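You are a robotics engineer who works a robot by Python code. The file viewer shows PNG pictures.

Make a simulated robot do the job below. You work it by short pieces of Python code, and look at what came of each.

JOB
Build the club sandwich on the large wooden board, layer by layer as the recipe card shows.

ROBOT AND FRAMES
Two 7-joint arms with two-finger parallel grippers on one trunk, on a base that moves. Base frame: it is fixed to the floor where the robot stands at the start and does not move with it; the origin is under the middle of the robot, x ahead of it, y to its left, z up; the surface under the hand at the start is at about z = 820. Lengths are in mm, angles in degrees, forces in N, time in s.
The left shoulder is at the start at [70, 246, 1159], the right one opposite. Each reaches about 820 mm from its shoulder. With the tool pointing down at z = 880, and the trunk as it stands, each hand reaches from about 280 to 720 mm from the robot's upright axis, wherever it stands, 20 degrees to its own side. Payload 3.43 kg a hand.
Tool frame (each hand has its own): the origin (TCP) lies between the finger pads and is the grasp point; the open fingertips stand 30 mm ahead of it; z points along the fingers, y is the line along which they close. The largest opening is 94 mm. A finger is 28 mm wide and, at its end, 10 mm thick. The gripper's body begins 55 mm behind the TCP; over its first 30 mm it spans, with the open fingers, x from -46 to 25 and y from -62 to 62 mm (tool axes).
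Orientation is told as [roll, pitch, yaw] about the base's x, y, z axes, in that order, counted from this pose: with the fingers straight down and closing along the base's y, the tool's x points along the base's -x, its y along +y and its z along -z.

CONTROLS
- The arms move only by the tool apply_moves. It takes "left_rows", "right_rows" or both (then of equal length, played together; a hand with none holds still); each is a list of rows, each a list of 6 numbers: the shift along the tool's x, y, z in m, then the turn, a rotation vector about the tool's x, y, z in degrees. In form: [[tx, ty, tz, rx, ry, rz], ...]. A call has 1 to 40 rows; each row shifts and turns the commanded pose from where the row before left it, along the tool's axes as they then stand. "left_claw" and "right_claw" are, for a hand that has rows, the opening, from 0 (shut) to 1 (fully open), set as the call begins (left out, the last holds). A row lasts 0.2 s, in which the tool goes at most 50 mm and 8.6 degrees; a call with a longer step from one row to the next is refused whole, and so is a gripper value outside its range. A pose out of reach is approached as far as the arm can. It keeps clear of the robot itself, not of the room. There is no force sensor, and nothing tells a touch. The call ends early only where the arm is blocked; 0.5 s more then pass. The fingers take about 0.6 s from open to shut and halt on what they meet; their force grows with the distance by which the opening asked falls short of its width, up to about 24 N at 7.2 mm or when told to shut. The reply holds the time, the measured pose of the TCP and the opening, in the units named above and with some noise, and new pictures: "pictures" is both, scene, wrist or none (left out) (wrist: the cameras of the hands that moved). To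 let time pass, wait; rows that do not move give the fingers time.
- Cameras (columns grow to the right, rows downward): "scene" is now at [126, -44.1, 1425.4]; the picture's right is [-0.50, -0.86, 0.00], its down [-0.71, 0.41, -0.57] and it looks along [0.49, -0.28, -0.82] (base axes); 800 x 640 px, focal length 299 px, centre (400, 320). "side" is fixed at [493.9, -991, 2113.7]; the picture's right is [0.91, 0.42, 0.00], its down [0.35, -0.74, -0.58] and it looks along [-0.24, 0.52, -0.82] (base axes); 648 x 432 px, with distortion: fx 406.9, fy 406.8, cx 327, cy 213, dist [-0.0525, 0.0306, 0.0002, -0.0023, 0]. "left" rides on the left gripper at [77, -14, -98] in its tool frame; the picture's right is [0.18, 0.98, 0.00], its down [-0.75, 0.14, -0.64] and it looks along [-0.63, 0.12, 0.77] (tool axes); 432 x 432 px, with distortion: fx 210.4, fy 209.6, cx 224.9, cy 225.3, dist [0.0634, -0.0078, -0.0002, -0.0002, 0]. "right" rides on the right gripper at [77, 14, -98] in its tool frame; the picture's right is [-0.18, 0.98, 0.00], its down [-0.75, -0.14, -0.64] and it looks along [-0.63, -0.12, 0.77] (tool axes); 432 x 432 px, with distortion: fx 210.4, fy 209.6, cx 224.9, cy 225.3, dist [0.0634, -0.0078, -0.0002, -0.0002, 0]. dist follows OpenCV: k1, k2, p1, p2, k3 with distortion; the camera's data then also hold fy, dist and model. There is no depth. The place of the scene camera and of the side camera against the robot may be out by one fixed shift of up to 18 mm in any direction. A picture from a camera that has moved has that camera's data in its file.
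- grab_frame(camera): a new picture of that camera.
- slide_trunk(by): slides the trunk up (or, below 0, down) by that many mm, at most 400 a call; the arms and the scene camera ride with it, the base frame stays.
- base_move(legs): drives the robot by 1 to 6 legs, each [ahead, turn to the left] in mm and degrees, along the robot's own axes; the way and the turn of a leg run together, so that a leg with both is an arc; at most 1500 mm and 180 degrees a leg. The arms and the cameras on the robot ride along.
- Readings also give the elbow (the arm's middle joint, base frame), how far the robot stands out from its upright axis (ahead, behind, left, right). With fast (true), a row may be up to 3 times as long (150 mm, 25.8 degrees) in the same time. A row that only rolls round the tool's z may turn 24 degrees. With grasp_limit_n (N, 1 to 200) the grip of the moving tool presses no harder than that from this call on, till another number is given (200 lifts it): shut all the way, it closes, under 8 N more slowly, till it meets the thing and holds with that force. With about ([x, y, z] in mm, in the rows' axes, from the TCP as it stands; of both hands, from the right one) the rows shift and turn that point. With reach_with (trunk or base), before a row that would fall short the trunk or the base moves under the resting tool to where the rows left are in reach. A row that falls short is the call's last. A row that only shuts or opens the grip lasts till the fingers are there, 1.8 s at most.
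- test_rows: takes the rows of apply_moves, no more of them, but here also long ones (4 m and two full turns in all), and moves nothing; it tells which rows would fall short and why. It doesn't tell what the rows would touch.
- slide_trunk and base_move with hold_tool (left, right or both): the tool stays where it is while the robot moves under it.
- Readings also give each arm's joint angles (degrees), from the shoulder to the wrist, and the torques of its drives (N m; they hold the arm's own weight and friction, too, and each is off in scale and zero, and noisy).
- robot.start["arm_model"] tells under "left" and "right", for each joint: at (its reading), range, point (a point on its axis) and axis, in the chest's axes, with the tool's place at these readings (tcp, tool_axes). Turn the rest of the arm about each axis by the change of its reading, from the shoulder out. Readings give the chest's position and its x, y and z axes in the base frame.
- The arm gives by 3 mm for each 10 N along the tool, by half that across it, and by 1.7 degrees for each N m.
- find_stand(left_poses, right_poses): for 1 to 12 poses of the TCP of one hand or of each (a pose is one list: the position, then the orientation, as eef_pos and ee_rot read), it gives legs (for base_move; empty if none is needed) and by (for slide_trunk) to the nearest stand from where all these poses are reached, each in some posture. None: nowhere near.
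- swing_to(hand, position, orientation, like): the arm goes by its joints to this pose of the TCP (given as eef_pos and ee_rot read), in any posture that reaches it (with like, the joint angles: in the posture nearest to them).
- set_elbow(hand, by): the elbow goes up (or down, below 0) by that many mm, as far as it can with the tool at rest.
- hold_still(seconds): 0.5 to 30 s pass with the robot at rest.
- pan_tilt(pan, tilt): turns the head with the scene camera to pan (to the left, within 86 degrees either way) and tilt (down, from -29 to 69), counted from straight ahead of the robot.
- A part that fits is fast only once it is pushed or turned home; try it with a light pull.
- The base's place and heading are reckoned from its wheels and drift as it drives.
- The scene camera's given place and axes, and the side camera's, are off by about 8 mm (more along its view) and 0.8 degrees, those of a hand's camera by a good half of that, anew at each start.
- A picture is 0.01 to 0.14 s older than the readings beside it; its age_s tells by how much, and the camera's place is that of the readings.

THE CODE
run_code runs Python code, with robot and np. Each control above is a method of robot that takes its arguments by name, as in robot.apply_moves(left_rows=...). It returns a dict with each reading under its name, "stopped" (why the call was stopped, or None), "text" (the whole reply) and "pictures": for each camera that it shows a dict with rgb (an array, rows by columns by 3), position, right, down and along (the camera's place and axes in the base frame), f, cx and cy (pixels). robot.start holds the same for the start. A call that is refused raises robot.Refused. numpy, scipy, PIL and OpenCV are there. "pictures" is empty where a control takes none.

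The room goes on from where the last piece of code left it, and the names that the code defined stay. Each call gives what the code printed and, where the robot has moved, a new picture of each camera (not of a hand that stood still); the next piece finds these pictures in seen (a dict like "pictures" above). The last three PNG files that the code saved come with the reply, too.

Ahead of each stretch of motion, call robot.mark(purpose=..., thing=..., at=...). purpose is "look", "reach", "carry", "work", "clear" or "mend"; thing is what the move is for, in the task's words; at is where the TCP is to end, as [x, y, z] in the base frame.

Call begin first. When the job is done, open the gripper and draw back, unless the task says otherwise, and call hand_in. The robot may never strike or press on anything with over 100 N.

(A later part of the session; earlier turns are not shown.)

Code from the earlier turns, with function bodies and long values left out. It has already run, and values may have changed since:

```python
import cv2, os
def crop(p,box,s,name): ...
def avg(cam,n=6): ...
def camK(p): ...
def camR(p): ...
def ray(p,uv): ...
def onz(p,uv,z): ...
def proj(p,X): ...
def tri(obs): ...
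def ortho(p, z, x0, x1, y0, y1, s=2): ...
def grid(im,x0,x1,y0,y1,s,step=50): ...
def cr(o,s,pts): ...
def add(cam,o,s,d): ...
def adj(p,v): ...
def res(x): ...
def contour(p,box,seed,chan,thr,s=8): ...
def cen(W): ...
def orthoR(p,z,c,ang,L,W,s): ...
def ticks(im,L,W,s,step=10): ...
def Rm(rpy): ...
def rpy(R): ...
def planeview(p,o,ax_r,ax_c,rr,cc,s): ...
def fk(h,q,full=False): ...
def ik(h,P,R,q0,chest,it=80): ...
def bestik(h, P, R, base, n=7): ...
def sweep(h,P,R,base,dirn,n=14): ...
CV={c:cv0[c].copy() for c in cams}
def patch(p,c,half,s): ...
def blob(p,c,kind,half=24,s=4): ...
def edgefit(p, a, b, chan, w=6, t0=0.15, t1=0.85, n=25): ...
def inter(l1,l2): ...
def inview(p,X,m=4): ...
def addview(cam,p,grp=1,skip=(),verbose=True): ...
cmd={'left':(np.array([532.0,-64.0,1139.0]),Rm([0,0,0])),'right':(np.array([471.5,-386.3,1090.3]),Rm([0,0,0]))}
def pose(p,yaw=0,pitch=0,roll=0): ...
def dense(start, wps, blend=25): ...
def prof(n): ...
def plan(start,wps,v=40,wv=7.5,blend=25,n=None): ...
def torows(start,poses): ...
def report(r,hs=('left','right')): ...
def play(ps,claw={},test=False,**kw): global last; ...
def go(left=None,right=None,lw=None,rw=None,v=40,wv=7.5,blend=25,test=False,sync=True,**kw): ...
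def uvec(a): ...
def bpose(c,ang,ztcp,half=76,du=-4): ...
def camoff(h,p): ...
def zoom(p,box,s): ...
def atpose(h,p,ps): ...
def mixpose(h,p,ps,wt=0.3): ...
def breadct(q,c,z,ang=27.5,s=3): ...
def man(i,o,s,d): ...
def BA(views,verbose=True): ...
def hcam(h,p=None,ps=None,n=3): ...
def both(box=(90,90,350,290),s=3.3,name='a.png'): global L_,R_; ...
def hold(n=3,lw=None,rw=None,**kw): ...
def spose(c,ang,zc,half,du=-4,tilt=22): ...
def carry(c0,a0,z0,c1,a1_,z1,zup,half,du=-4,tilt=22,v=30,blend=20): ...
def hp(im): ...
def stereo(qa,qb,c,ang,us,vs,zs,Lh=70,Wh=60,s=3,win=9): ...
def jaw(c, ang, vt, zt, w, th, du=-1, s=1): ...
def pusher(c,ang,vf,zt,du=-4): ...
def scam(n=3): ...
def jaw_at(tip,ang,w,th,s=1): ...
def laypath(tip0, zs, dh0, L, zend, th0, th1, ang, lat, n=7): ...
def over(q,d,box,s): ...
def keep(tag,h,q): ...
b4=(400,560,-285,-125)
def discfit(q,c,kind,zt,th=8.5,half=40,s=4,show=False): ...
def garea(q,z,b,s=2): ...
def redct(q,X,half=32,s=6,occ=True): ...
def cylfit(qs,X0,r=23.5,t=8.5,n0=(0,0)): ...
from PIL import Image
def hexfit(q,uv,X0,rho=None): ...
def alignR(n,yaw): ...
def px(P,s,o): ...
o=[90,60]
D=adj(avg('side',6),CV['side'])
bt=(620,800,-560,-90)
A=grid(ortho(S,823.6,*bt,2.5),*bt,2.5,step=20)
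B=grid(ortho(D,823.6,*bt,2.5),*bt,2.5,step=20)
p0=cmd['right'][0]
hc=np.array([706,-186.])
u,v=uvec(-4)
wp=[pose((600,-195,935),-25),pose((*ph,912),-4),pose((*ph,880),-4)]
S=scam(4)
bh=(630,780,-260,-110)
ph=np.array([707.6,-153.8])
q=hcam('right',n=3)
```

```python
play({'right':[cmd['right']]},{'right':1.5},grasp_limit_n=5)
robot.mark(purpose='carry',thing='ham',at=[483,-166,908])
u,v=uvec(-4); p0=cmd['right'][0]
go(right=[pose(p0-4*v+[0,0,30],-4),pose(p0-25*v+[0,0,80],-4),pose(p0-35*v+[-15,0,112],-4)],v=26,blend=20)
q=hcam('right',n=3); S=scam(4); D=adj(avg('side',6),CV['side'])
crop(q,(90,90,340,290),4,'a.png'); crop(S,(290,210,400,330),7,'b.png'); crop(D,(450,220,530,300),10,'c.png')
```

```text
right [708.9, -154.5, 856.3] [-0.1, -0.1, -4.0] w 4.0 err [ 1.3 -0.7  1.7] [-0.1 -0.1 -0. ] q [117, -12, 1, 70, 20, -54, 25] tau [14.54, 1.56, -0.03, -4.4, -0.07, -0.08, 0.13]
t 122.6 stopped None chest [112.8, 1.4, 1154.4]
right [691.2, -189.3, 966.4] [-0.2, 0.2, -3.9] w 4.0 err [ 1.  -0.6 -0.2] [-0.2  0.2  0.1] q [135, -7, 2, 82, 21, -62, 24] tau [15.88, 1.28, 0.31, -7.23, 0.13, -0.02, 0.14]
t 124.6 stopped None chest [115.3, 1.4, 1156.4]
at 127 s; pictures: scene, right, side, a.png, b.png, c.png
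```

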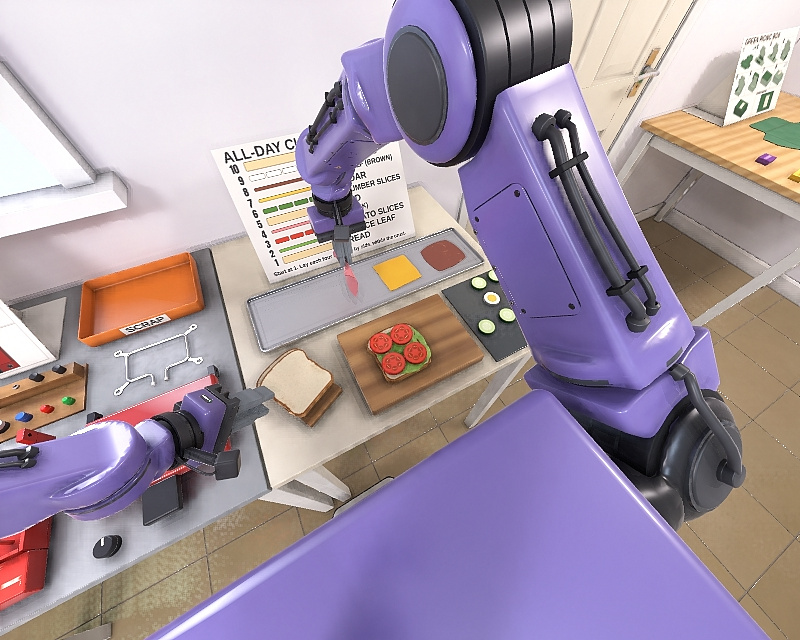

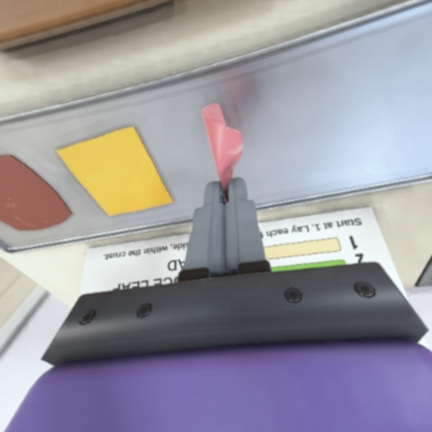

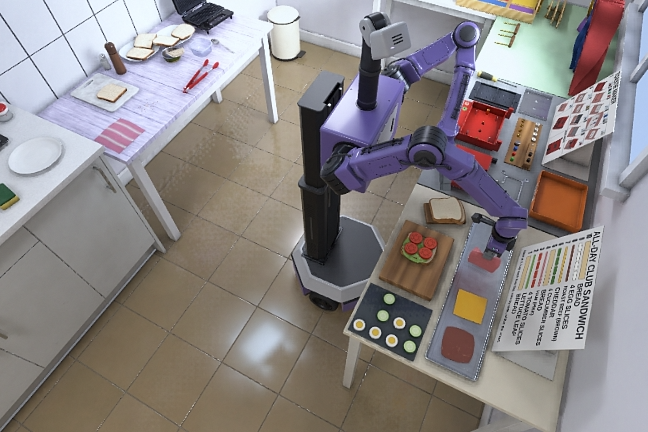

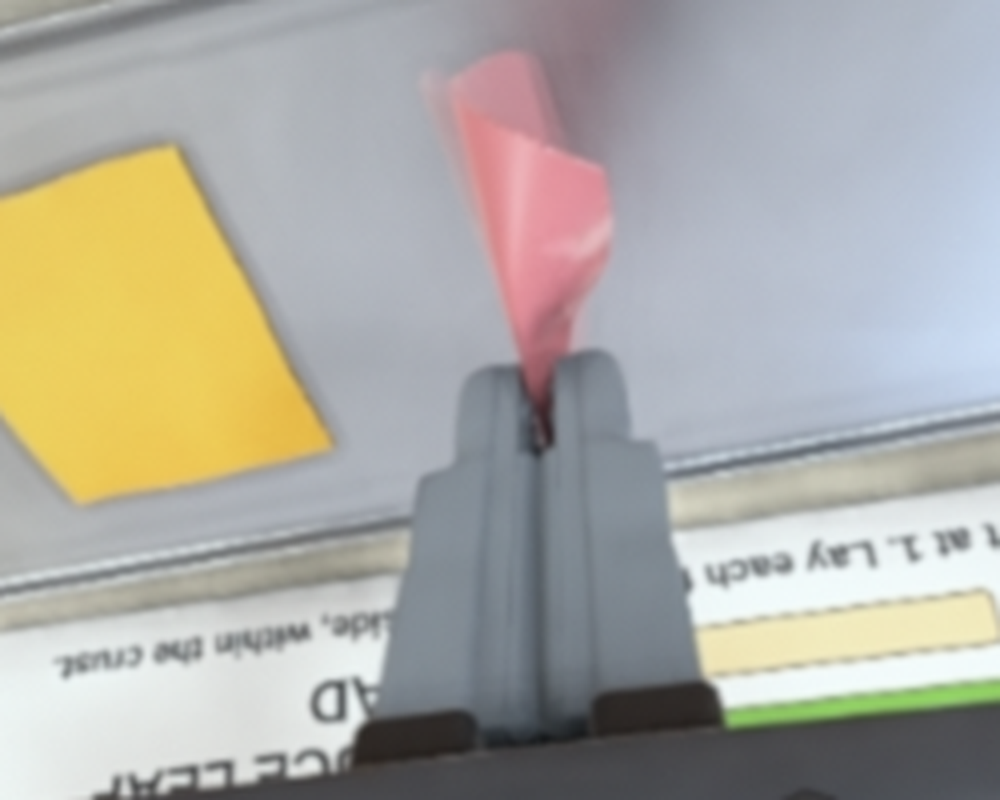

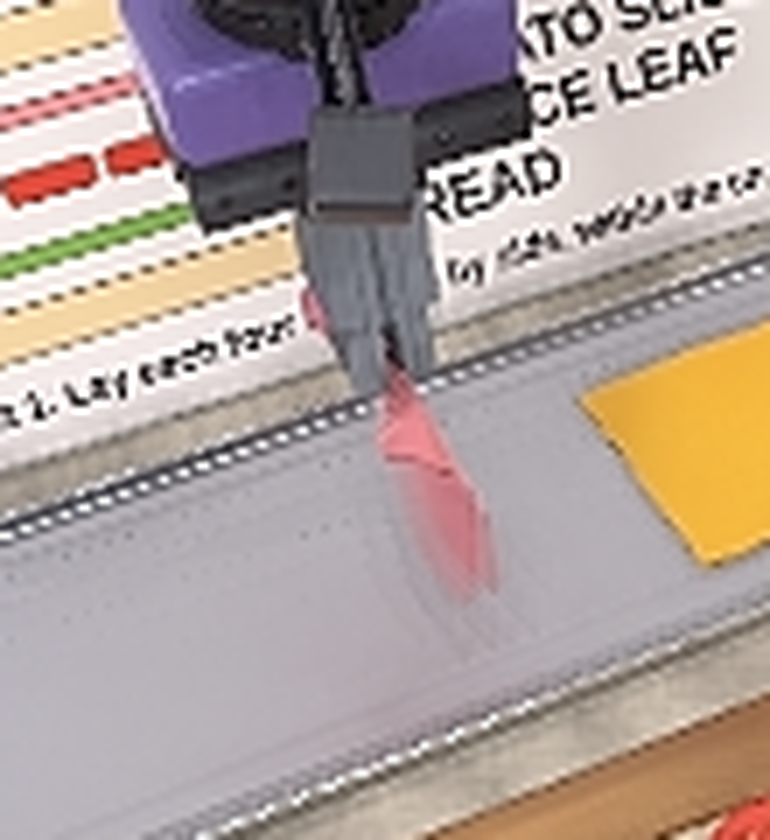

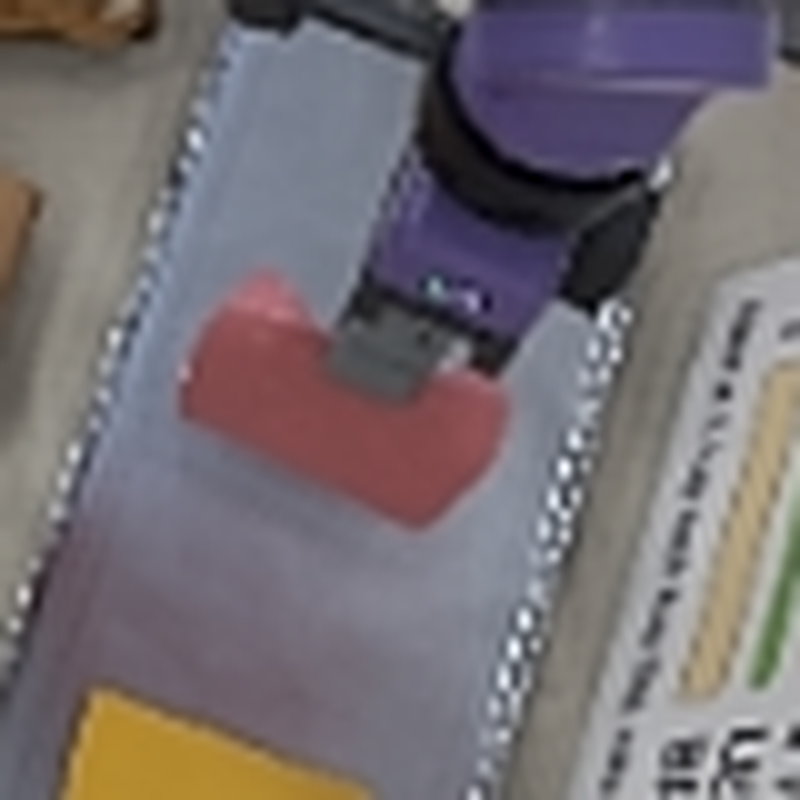

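```python
q=hcam('right',n=1); S=scam(1); D=adj(avg('side',3),CV['side'])
crop(q,(170,80,290,220),6,'a.png'); crop(S,(320,240,380,320),10,'b.png'); crop(D,(455,235,515,285),15,'c.png')
```

```text
at 127 s; pictures: a.png, b.png, c.png
```

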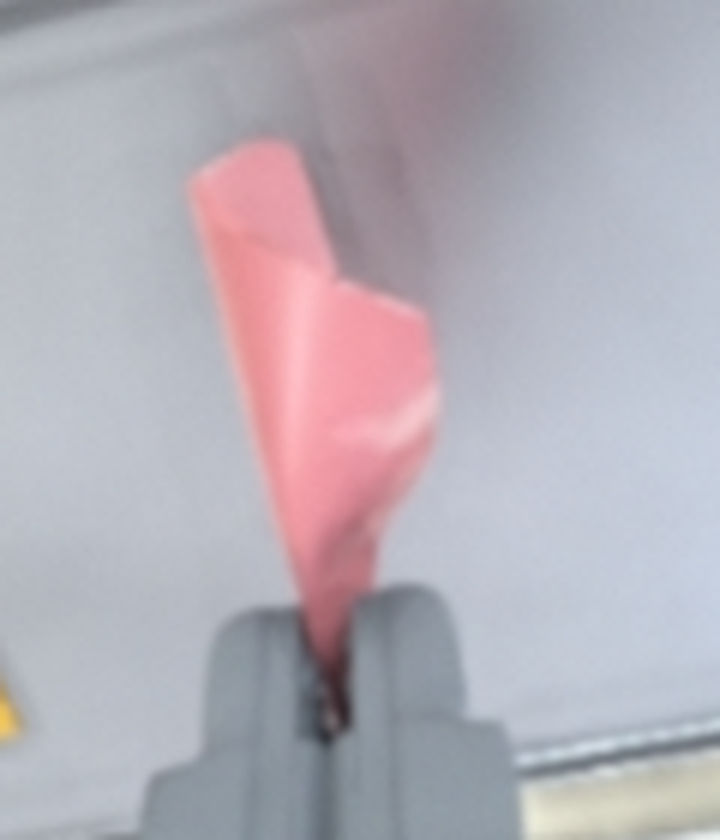

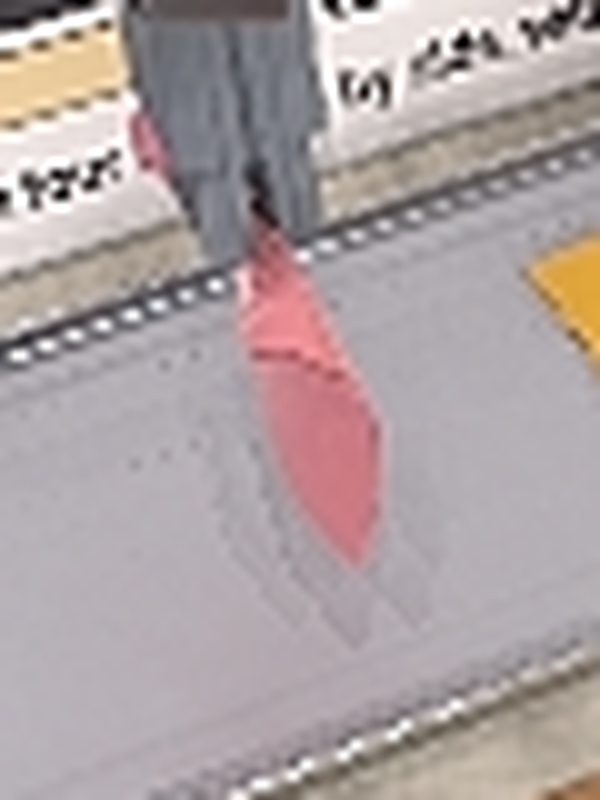

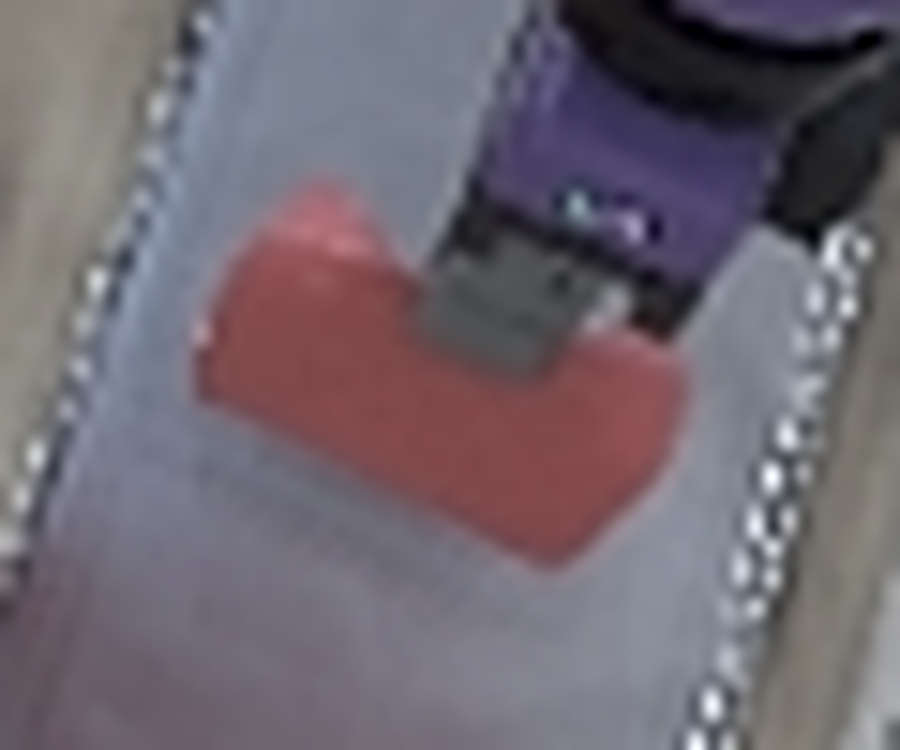

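```python
a=px([(285,143)],6,[170,80])[0]; b=px([(357,565)],10,[320,240])[0]; c=px([(200,393)],15,[455,235])[0]
for obs in ([(q,a),(S,b)],[(S,b),(D,c)],[(q,a),(D,c)],[(q,a),(S,b),(D,c)]):
    X=tri(obs); print(X.round(1), (X-cmd['right'][0]).round(1))
a=px([(425,315)],6,[170,80])[0]; b=px([(252,352)],10,[320,240])[0]; c=px([(325,180)],15,[455,235])[0]
X=tri([(q,a),(S,b),(D,c)]); print(X.round(1),(X-cmd['right'][0]).round(1))
```

```text
[ 645.6 -185.4  866. ] [ -44.6    3.3 -100.6]
[ 650.5 -186.6  860.2] [ -39.7    2.2 -106.4]
[ 648.7 -186.1  859.4] [ -41.5    2.6 -107.2]
[ 648.8 -186.4  860.9] [ -41.4    2.3 -105.7]
[ 652.2 -171.8  937. ] [-38.   17.  -29.6]
at 127 s; pictures: none, as the robot has not moved
```

```python
def drapesim(path,L=75,rim=6,Lbs=(12,18,25),mus=(0.4,0.8),T=2.4,N=24,tilt=None,drop=12,end=100):
    sc=[(a,b) for a in Lbs for b in mus]; K=len(sc); h=L/N; g=9810.
    EI=np.array([g*a**3 for a,b in sc])[:,None]; mu=np.array([b for a,b in sc])[:,None]
    path=np.array(path,float); s=np.r_[0,np.cumsum(np.linalg.norm(np.diff(path[:,:2],axis=0),axis=1))]; s/=s[-1]
    X=np.zeros((K,N+2,2)); X[...,0]=path[0,0]; X[...,1]=path[0,1]-h*(np.arange(N+2)-1); V=np.zeros_like(X)
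    A=np.zeros((K,N+2)); ks=g*L/0.01/h; dt=8e-5; kc=g*h/0.02; out=[]; n=int(T/dt); fmax=np.zeros(K)
    for i in range(n):
        f=min(1,i*dt/(T-0.3)); tip=np.array([np.interp(f,s,path[:,0]),np.interp(f,s,path[:,1])])
        th=np.radians(np.interp(f,s,path[:,2])) if path.shape[1]>2 else 0
        X[:,1]=tip; X[:,0]=tip+h*np.array([np.sin(th),np.cos(th)]); V[:,:2]=0
        E=np.diff(X,axis=1); l=np.linalg.norm(E,axis=2); t=E/l[...,None]; F=np.zeros_like(X); F[...,1]-=g*h
        fs=(ks*(l-h))[...,None]*t; F[:,:-1]+=fs; F[:,1:]-=fs
        ang=np.arctan2(t[:,:-1,0]*t[:,1:,1]-t[:,:-1,1]*t[:,1:,0],(t[:,:-1]*t[:,1:]).sum(2)); M=EI*ang/h
        nn=np.stack([-t[...,1],t[...,0]],2)/l[...,None]
        fa=M[...,None]*nn[:,:-1]; fb=M[...,None]*nn[:,1:]
        F[:,:-2]-=fa; F[:,1:-1]+=fa+fb; F[:,2:]-=fb
        r=3; C=np.stack([np.clip(X[...,0],rim+r,end),np.minimum(X[...,1],-r)],2); Dv=X-C; dd=np.linalg.norm(Dv,axis=2)+1e-9
        pen=np.maximum(r-dd,0); nr=Dv/dd[...,None]; p2=np.maximum(-drop-X[...,1],0); nr[p2>0]=[0,1]; pen=np.maximum(pen,p2)
        fn=np.maximum(kc*pen-(pen>0)*h*400*(V*nr).sum(2),0); tg=np.stack([nr[...,1],-nr[...,0]],2)
        A=(A+(V*tg).sum(2)*dt)*(pen>0); lim=mu*fn/kc; A=np.clip(A,-lim,lim)
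        Fc=fn[...,None]*nr-(kc*A)[...,None]*tg; F+=Fc
        V+=dt*(F/h-12*V); V[:,1:-1]+=0.02*(V[:,2:]+V[:,:-2]-2*V[:,1:-1]); X+=dt*V
        if i%(n//8)==0 or i==n-1: out.append(X.copy())
    return sc,out
def drawsim(sc,out,name='a.png',s=3):
    tiles=[]
    for k,c in enumerate(sc):
        im=np.full((110*s,130*s,3),255,np.uint8); P=lambda p:(int((105-p[0])*s),int((92-p[1])*s))
        cv2.line(im,P((-20,0)),P((100,0)),(200,200,200),1); cv2.line(im,P((0,-15)),P((0,90)),(200,200,200),1)
        for X in out: cv2.polylines(im,[np.array([P(p) for p in X[k]])],False,(200,0,0),1,cv2.LINE_AA)
        cv2.putText(im,str(c)+' e=%.1f'%out[-1][k,-1,0],(5,15),0,0.5,(0,0,0),1); tiles.append(im)
    m=len(tiles)//2; Image.fromarray(np.vstack([np.hstack(tiles[0::2]),np.hstack(tiles[1::2])])).save(name)
import time; t0=time.time()
P1=[(-3,80),(-1,67),(14,63),(32,53),(50,38),(63,21),(71,8),(73,3)]
drawsim(*drapesim(P1),'a.png'); print(time.time()-t0)
```

```text
12.320335149765015
at 127 s; pictures: a.png
```

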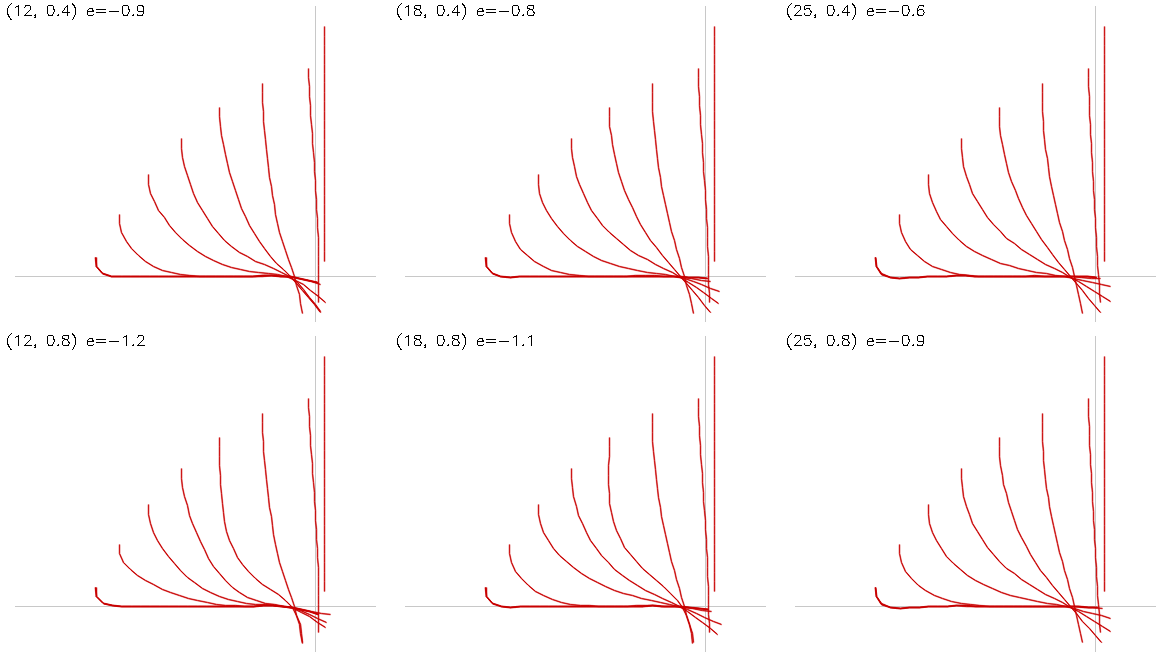

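```python
YH=-2.5; u,v=uvec(YH); Eh=np.array([481,-202.5,873.5])-53.5*v
def dp(d,h,E=None,yaw=None):
    E=Eh if E is None else E; yaw=YH if yaw is None else yaw
    return pose(E+d*uvec(yaw)[1]+[0,0,h+32.4],yaw)
robot.mark(purpose='carry',thing='ham',at=list(dp(73,0)[0]))
wp=[pose((610,-250,992),YH),dp(-4,84),dp(-3,72)]
assert 'every row' in go(right=wp,v=26,test=True)
go(right=wp,v=26,blend=30)
q=hcam('right',n=1); crop(q,(120,60,340,260),4,'a.png')
S=scam(1); crop(S,(350,280,450,390),7,'b.png')
```

```text
11 rows: every row is in reach
right [479.8, -259.7, 978.5] [-0.2, 0.1, -2.6] w 4.0 err [ 1.3 -0.8  0.6] [-0.2  0.1 -0.1] q [168, -2, -3, 135, 14, -39, 7] tau [8.02, -1.3, 0.94, -5.29, 0.13, -0.07, 0.16]
t 129.7 stopped None chest [115.7, 1.4, 1156.2]
at 130 s; pictures: scene, right, side, a.png, b.png
```

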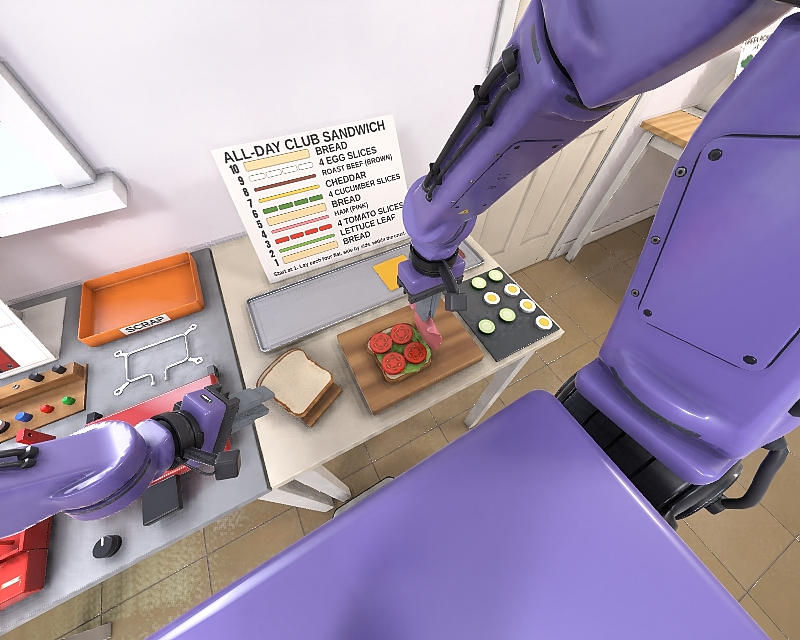

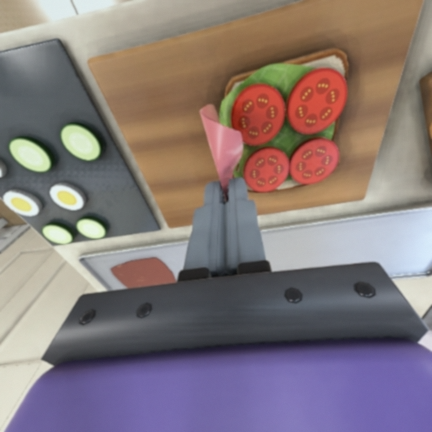

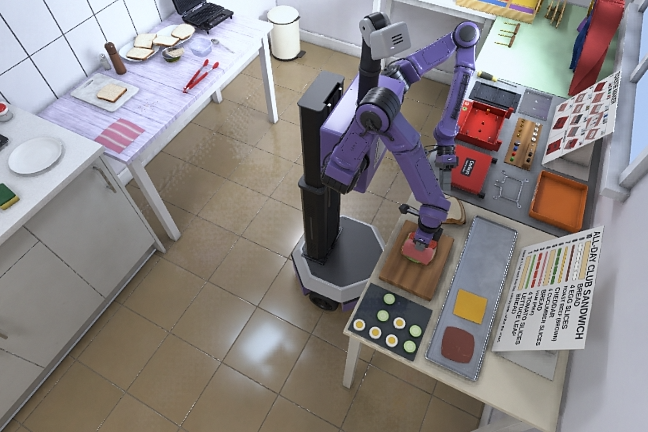

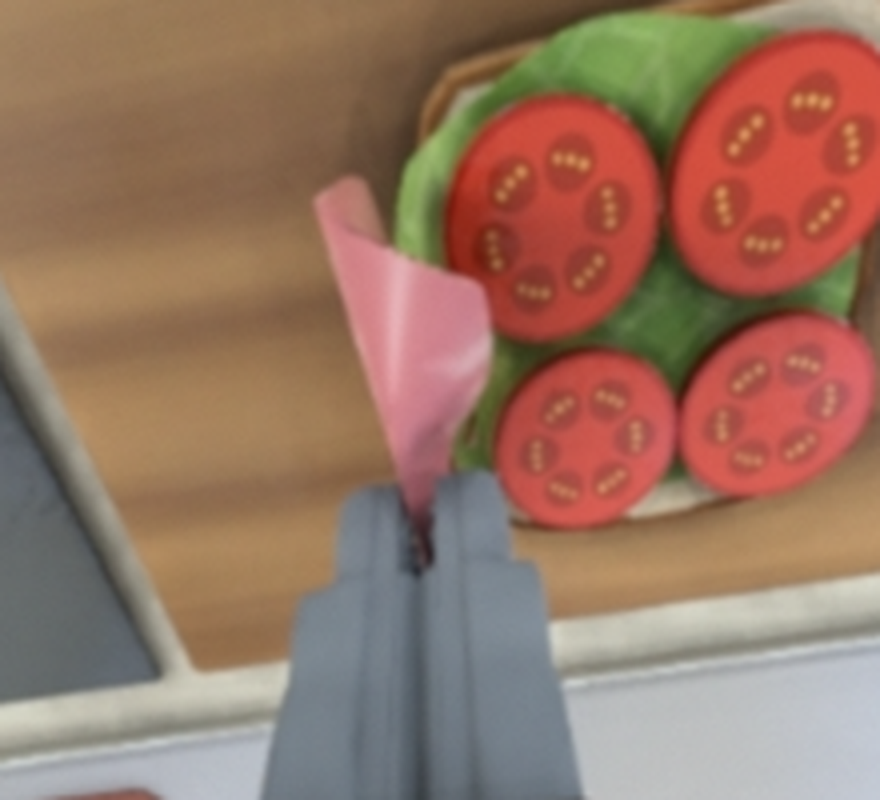

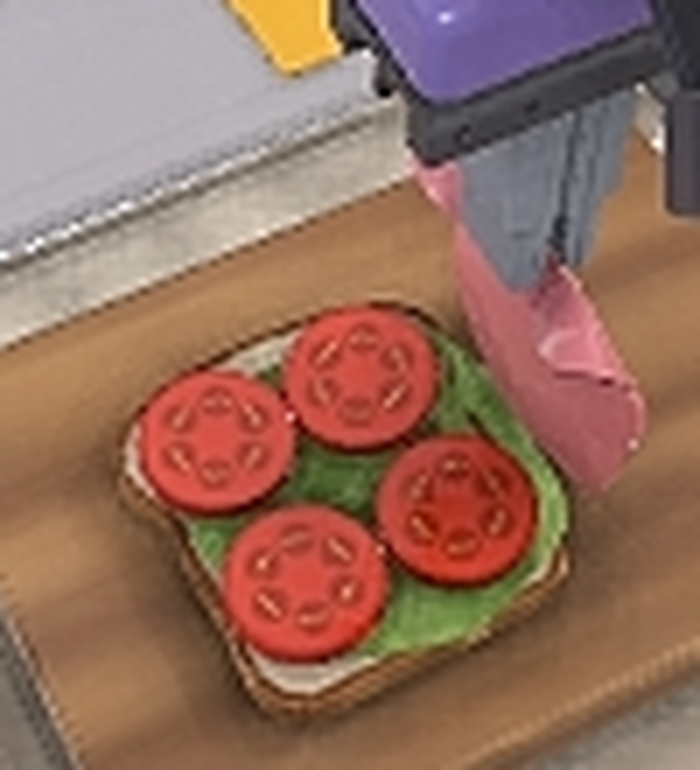

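```python
go(right=[dp(0,66.5),dp(14,64.5),dp(32,54.5),dp(50,38),dp(61,23)],v=13,blend=6)
q=hcam('right',n=1); crop(q,(90,80,340,280),4,'a.png')
S=scam(2); crop(S,(350,280,450,390),7,'b.png'); D=adj(avg('side',3),CV['side']); crop(D,(395,220,450,275),14,'c.png')
```

```text
right [482.1, -195.7, 927.9] [-0.3, 0.2, -2.6] w 4.0 err [ 0.8 -0.7 -1. ] [-0.3  0.2 -0.1] q [158, -8, 8, 133, 17, -29, 12] tau [9.06, 1.65, 0.85, -4.22, 0.03, 0.11, 0.01]
t 132.4 stopped None chest [115.3, 1.5, 1156.2]
at 132 s; pictures: scene, right, side, a.png, b.png, c.png
```

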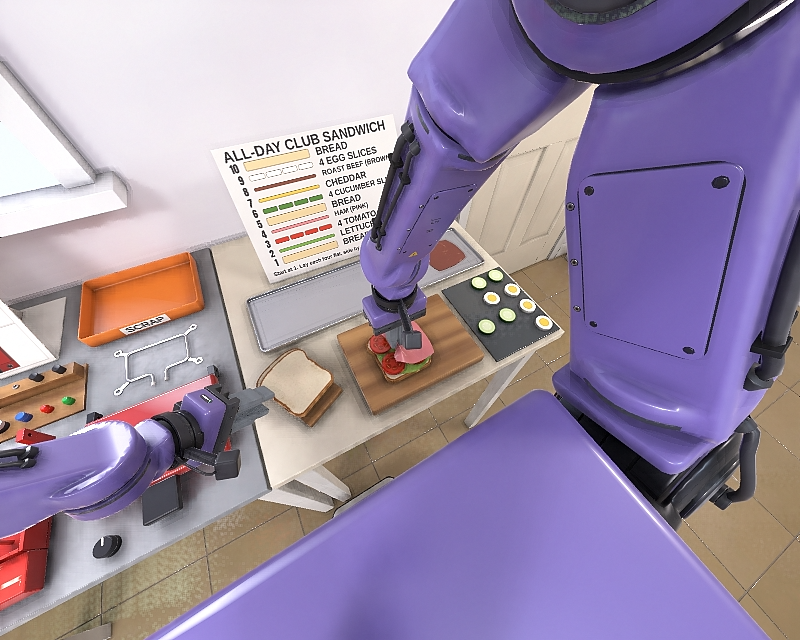

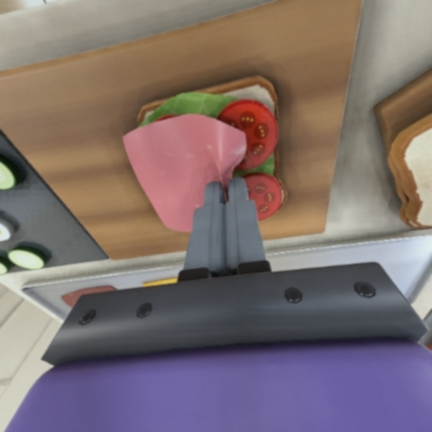

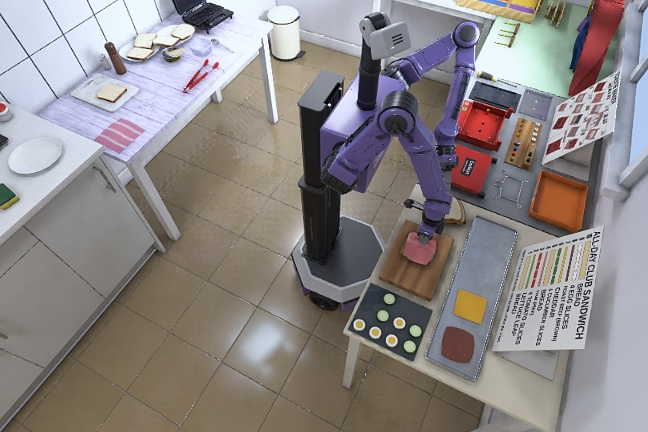

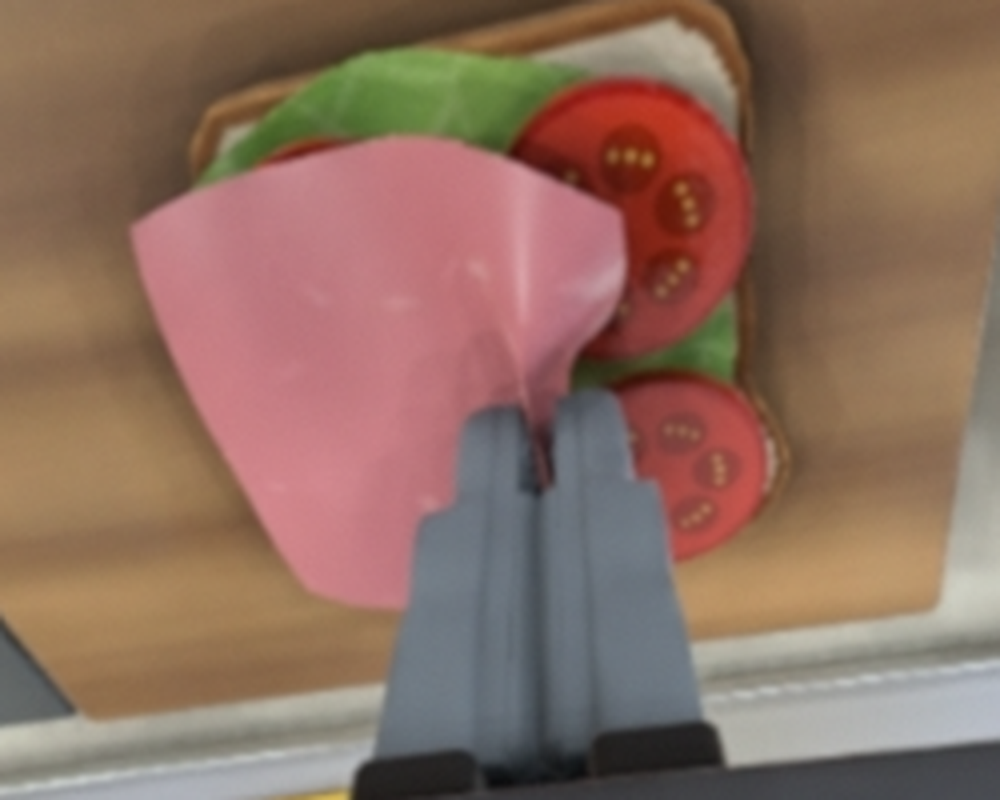

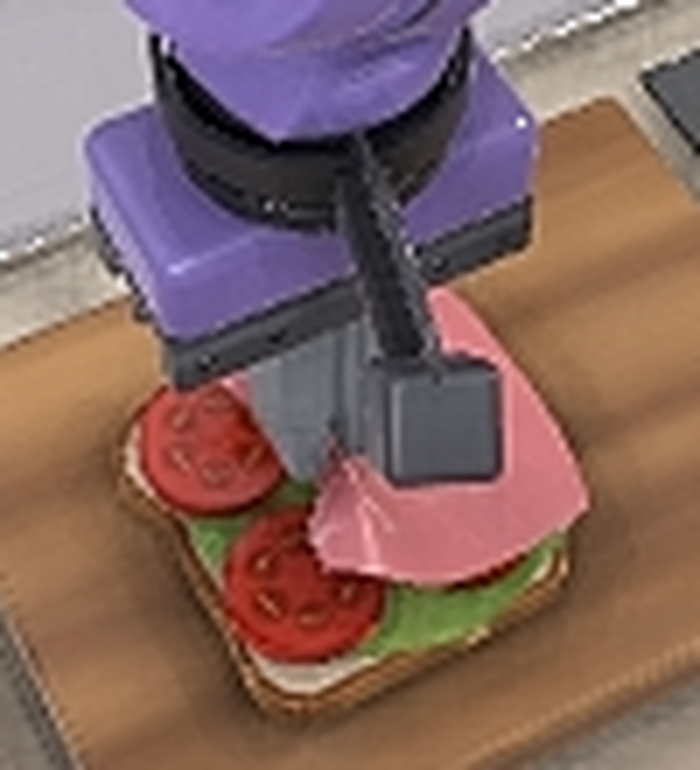

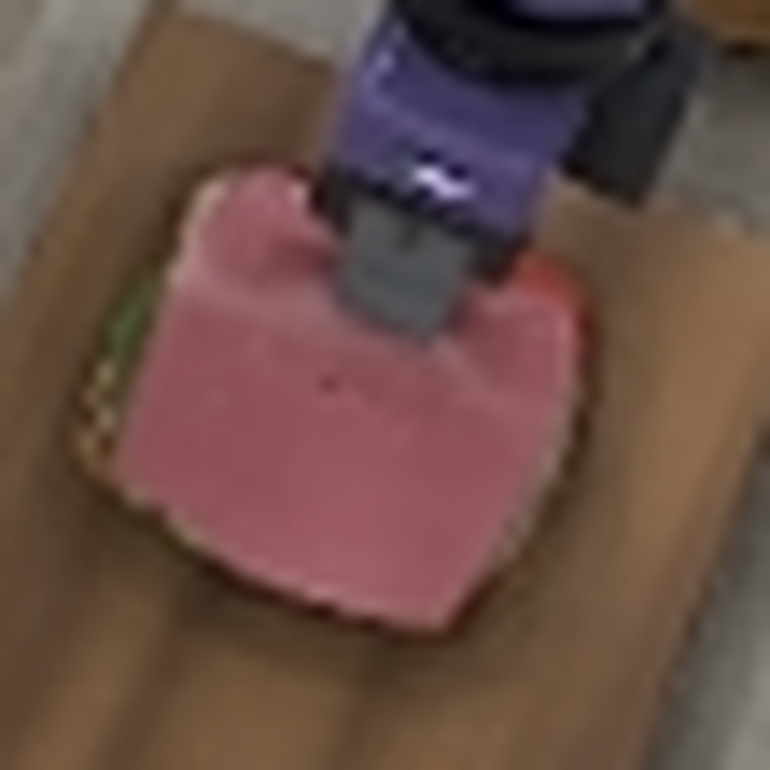

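```python
a=px([(132,230)],4,[90,80])[0]; b=px([(588,508)],7,[350,280])[0]; c=px([(117,478)],14,[395,220])[0]
print(tri([(q,a),(S,b),(D,c)]))
a=px([(310,592)],4,[90,80])[0]; b=px([(441,289)],7,[350,280])[0]; c=px([(440,628)],14,[395,220])[0]
print(tri([(q,a),(S,b),(D,c)]))
A=grid(ortho(q,874,*b4,4),*b4,4,step=20); B=grid(ortho(S,874,*b4,4),*b4,4,step=20)
Image.fromarray(np.hstack([A,B])).save('a.png')
```

```text
[ 435.45091049 -259.49119155  869.47482629]
[ 521.95951597 -264.20337937  866.89412028]
at 132 s; pictures: a.png
```

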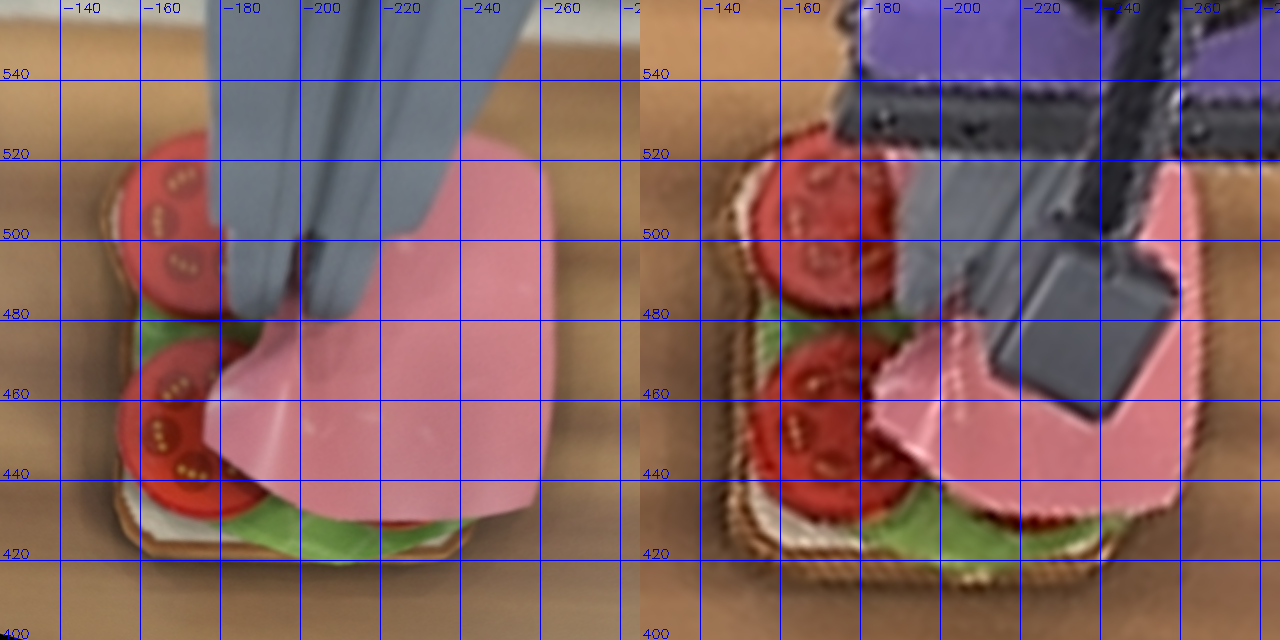

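```python
go(right=[dp(73,19),dp(78.5,9),dp(78.5,2.5)],v=9,blend=5)
q=hcam('right',n=1); crop(q,(90,80,340,280),4,'a.png')
robot.mark(purpose='clear',thing='ham',at=list(dp(82,40)[0]))
play({'right':[dp(80,3),dp(82,5),dp(83,9)]},{'right':30},grasp_limit_n=200)
q=hcam('right',n=1); crop(q,(90,80,340,280),4,'b.png')
```

```text
right [483.4, -177.7, 908.5] [-0.3, 0.2, -2.6] w 4.0 err [ 1.3 -0.2  0.1] [-0.3  0.2 -0.1] q [154, -10, 10, 132, 17, -26, 13] tau [9.05, 1.85, 0.37, -4.34, 0.05, 0.08, 0.06]
t 133.7 stopped None chest [115.1, 1.4, 1156.2]
right [482.1, -173.3, 915.2] [-0.3, 0.2, -2.5] w 30.1 err [-0.2 -0.3  0.3] [-0.3  0.2  0. ] q [156, -10, 11, 132, 18, -27, 14] tau [10.03, 2.97, 0.62, -3.94, 0.11, -0.05, 0.14]
t 134.9 stopped None chest [115.0, 1.5, 1156.2]
at 135 s; pictures: scene, right, side, a.png, b.png
```

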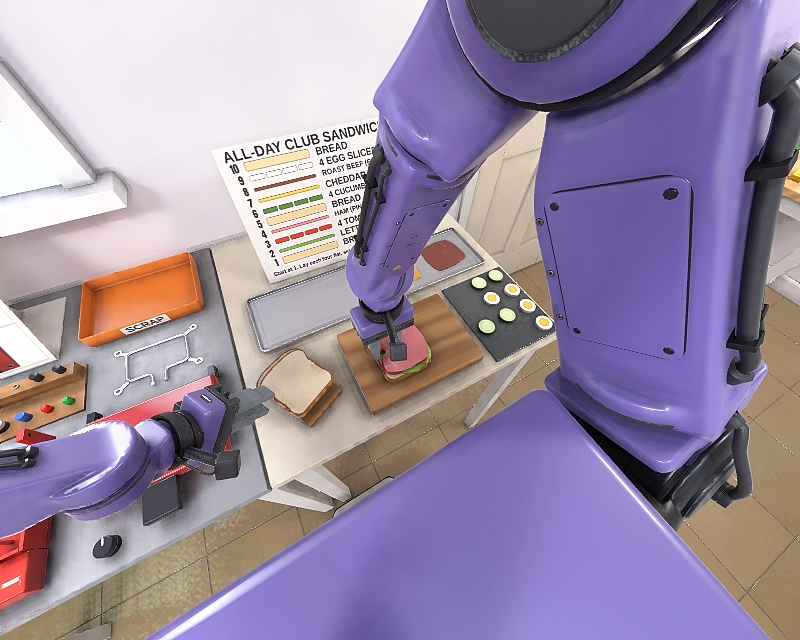

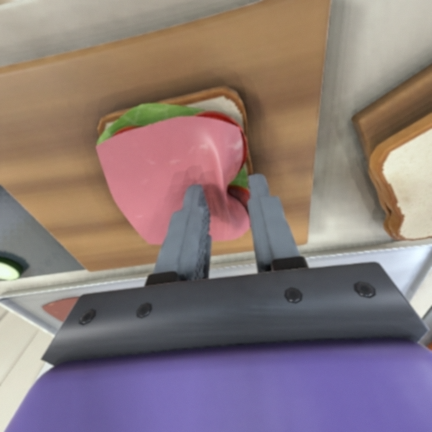

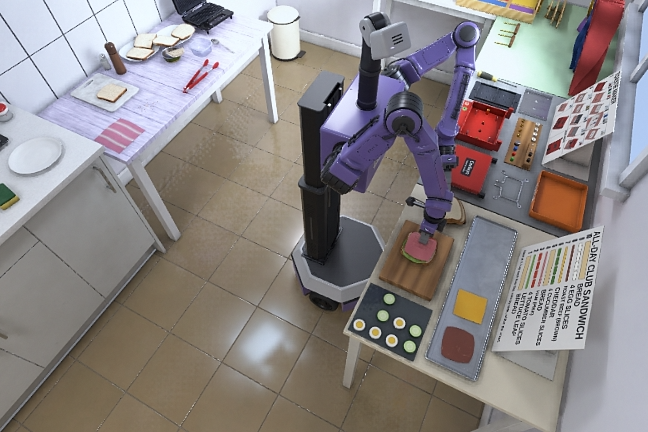

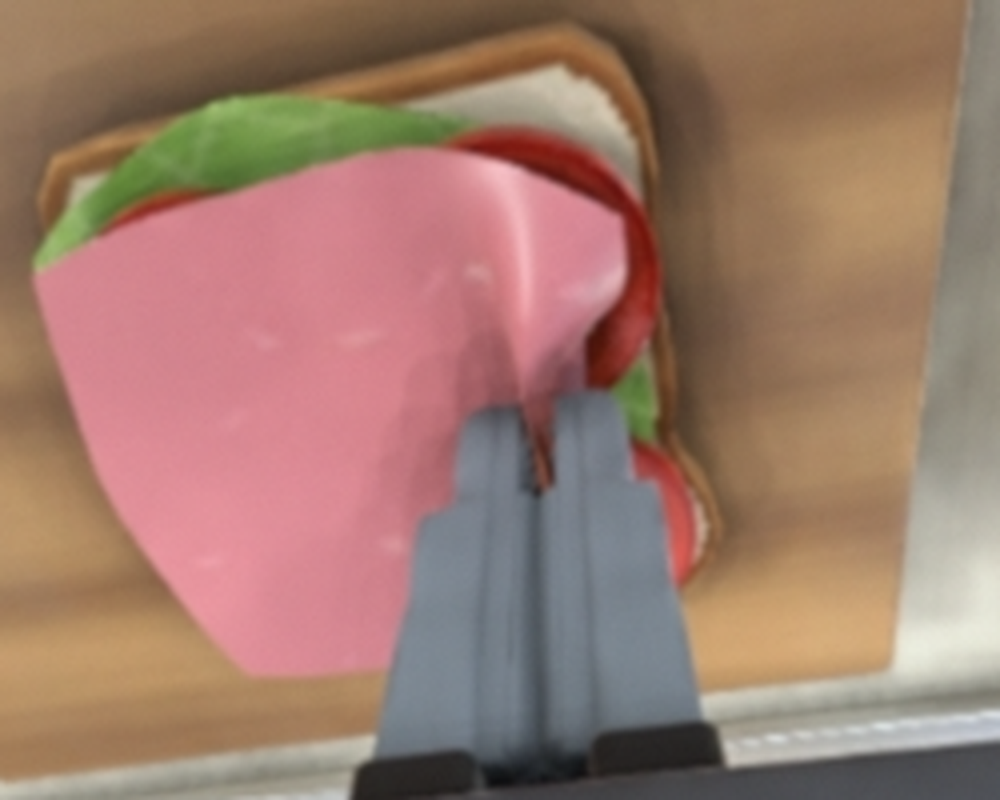

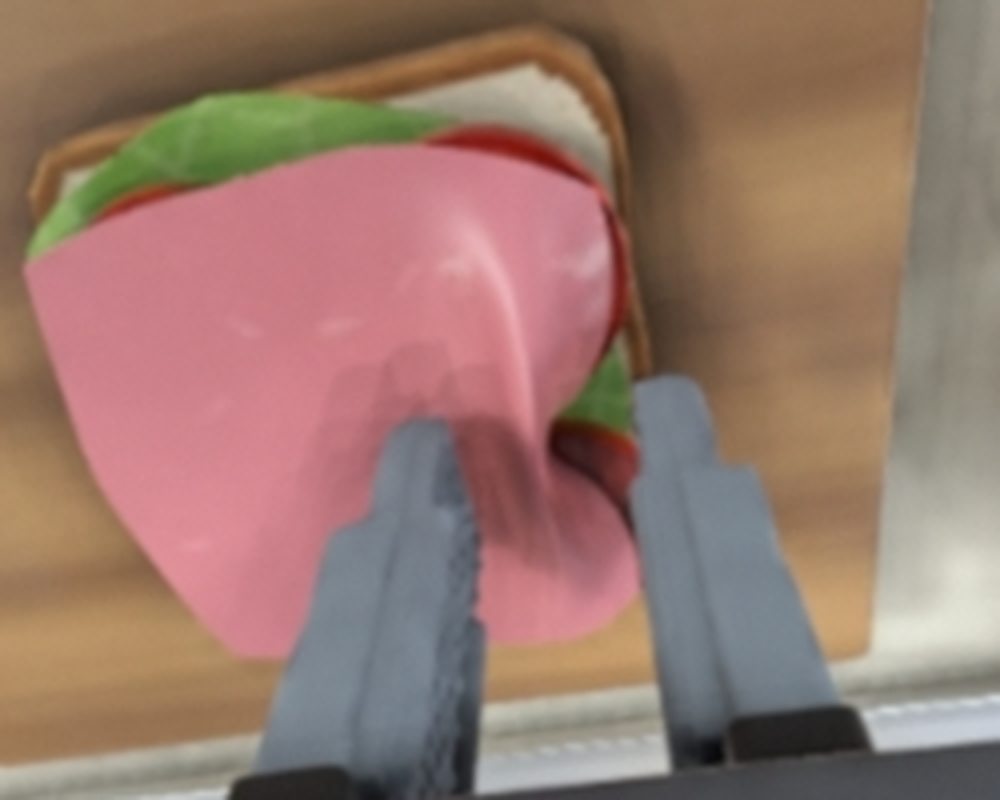

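```python
q=hcam('right',n=4); S=scam(4); D=adj(avg('side',6),CV['side']); Lq=hcam('left',n=4)
A=grid(ortho(q,873,*b4,4),*b4,4,step=20); B=grid(ortho(S,873,*b4,4),*b4,4,step=20)
Image.fromarray(np.hstack([A,B])).save('a.png'); crop(q,(180,120,280,250),8,'b.png'); crop(Lq,(40,0,200,80),6,'c.png')
```

```text
at 135 s; pictures: a.png, b.png, c.png
```

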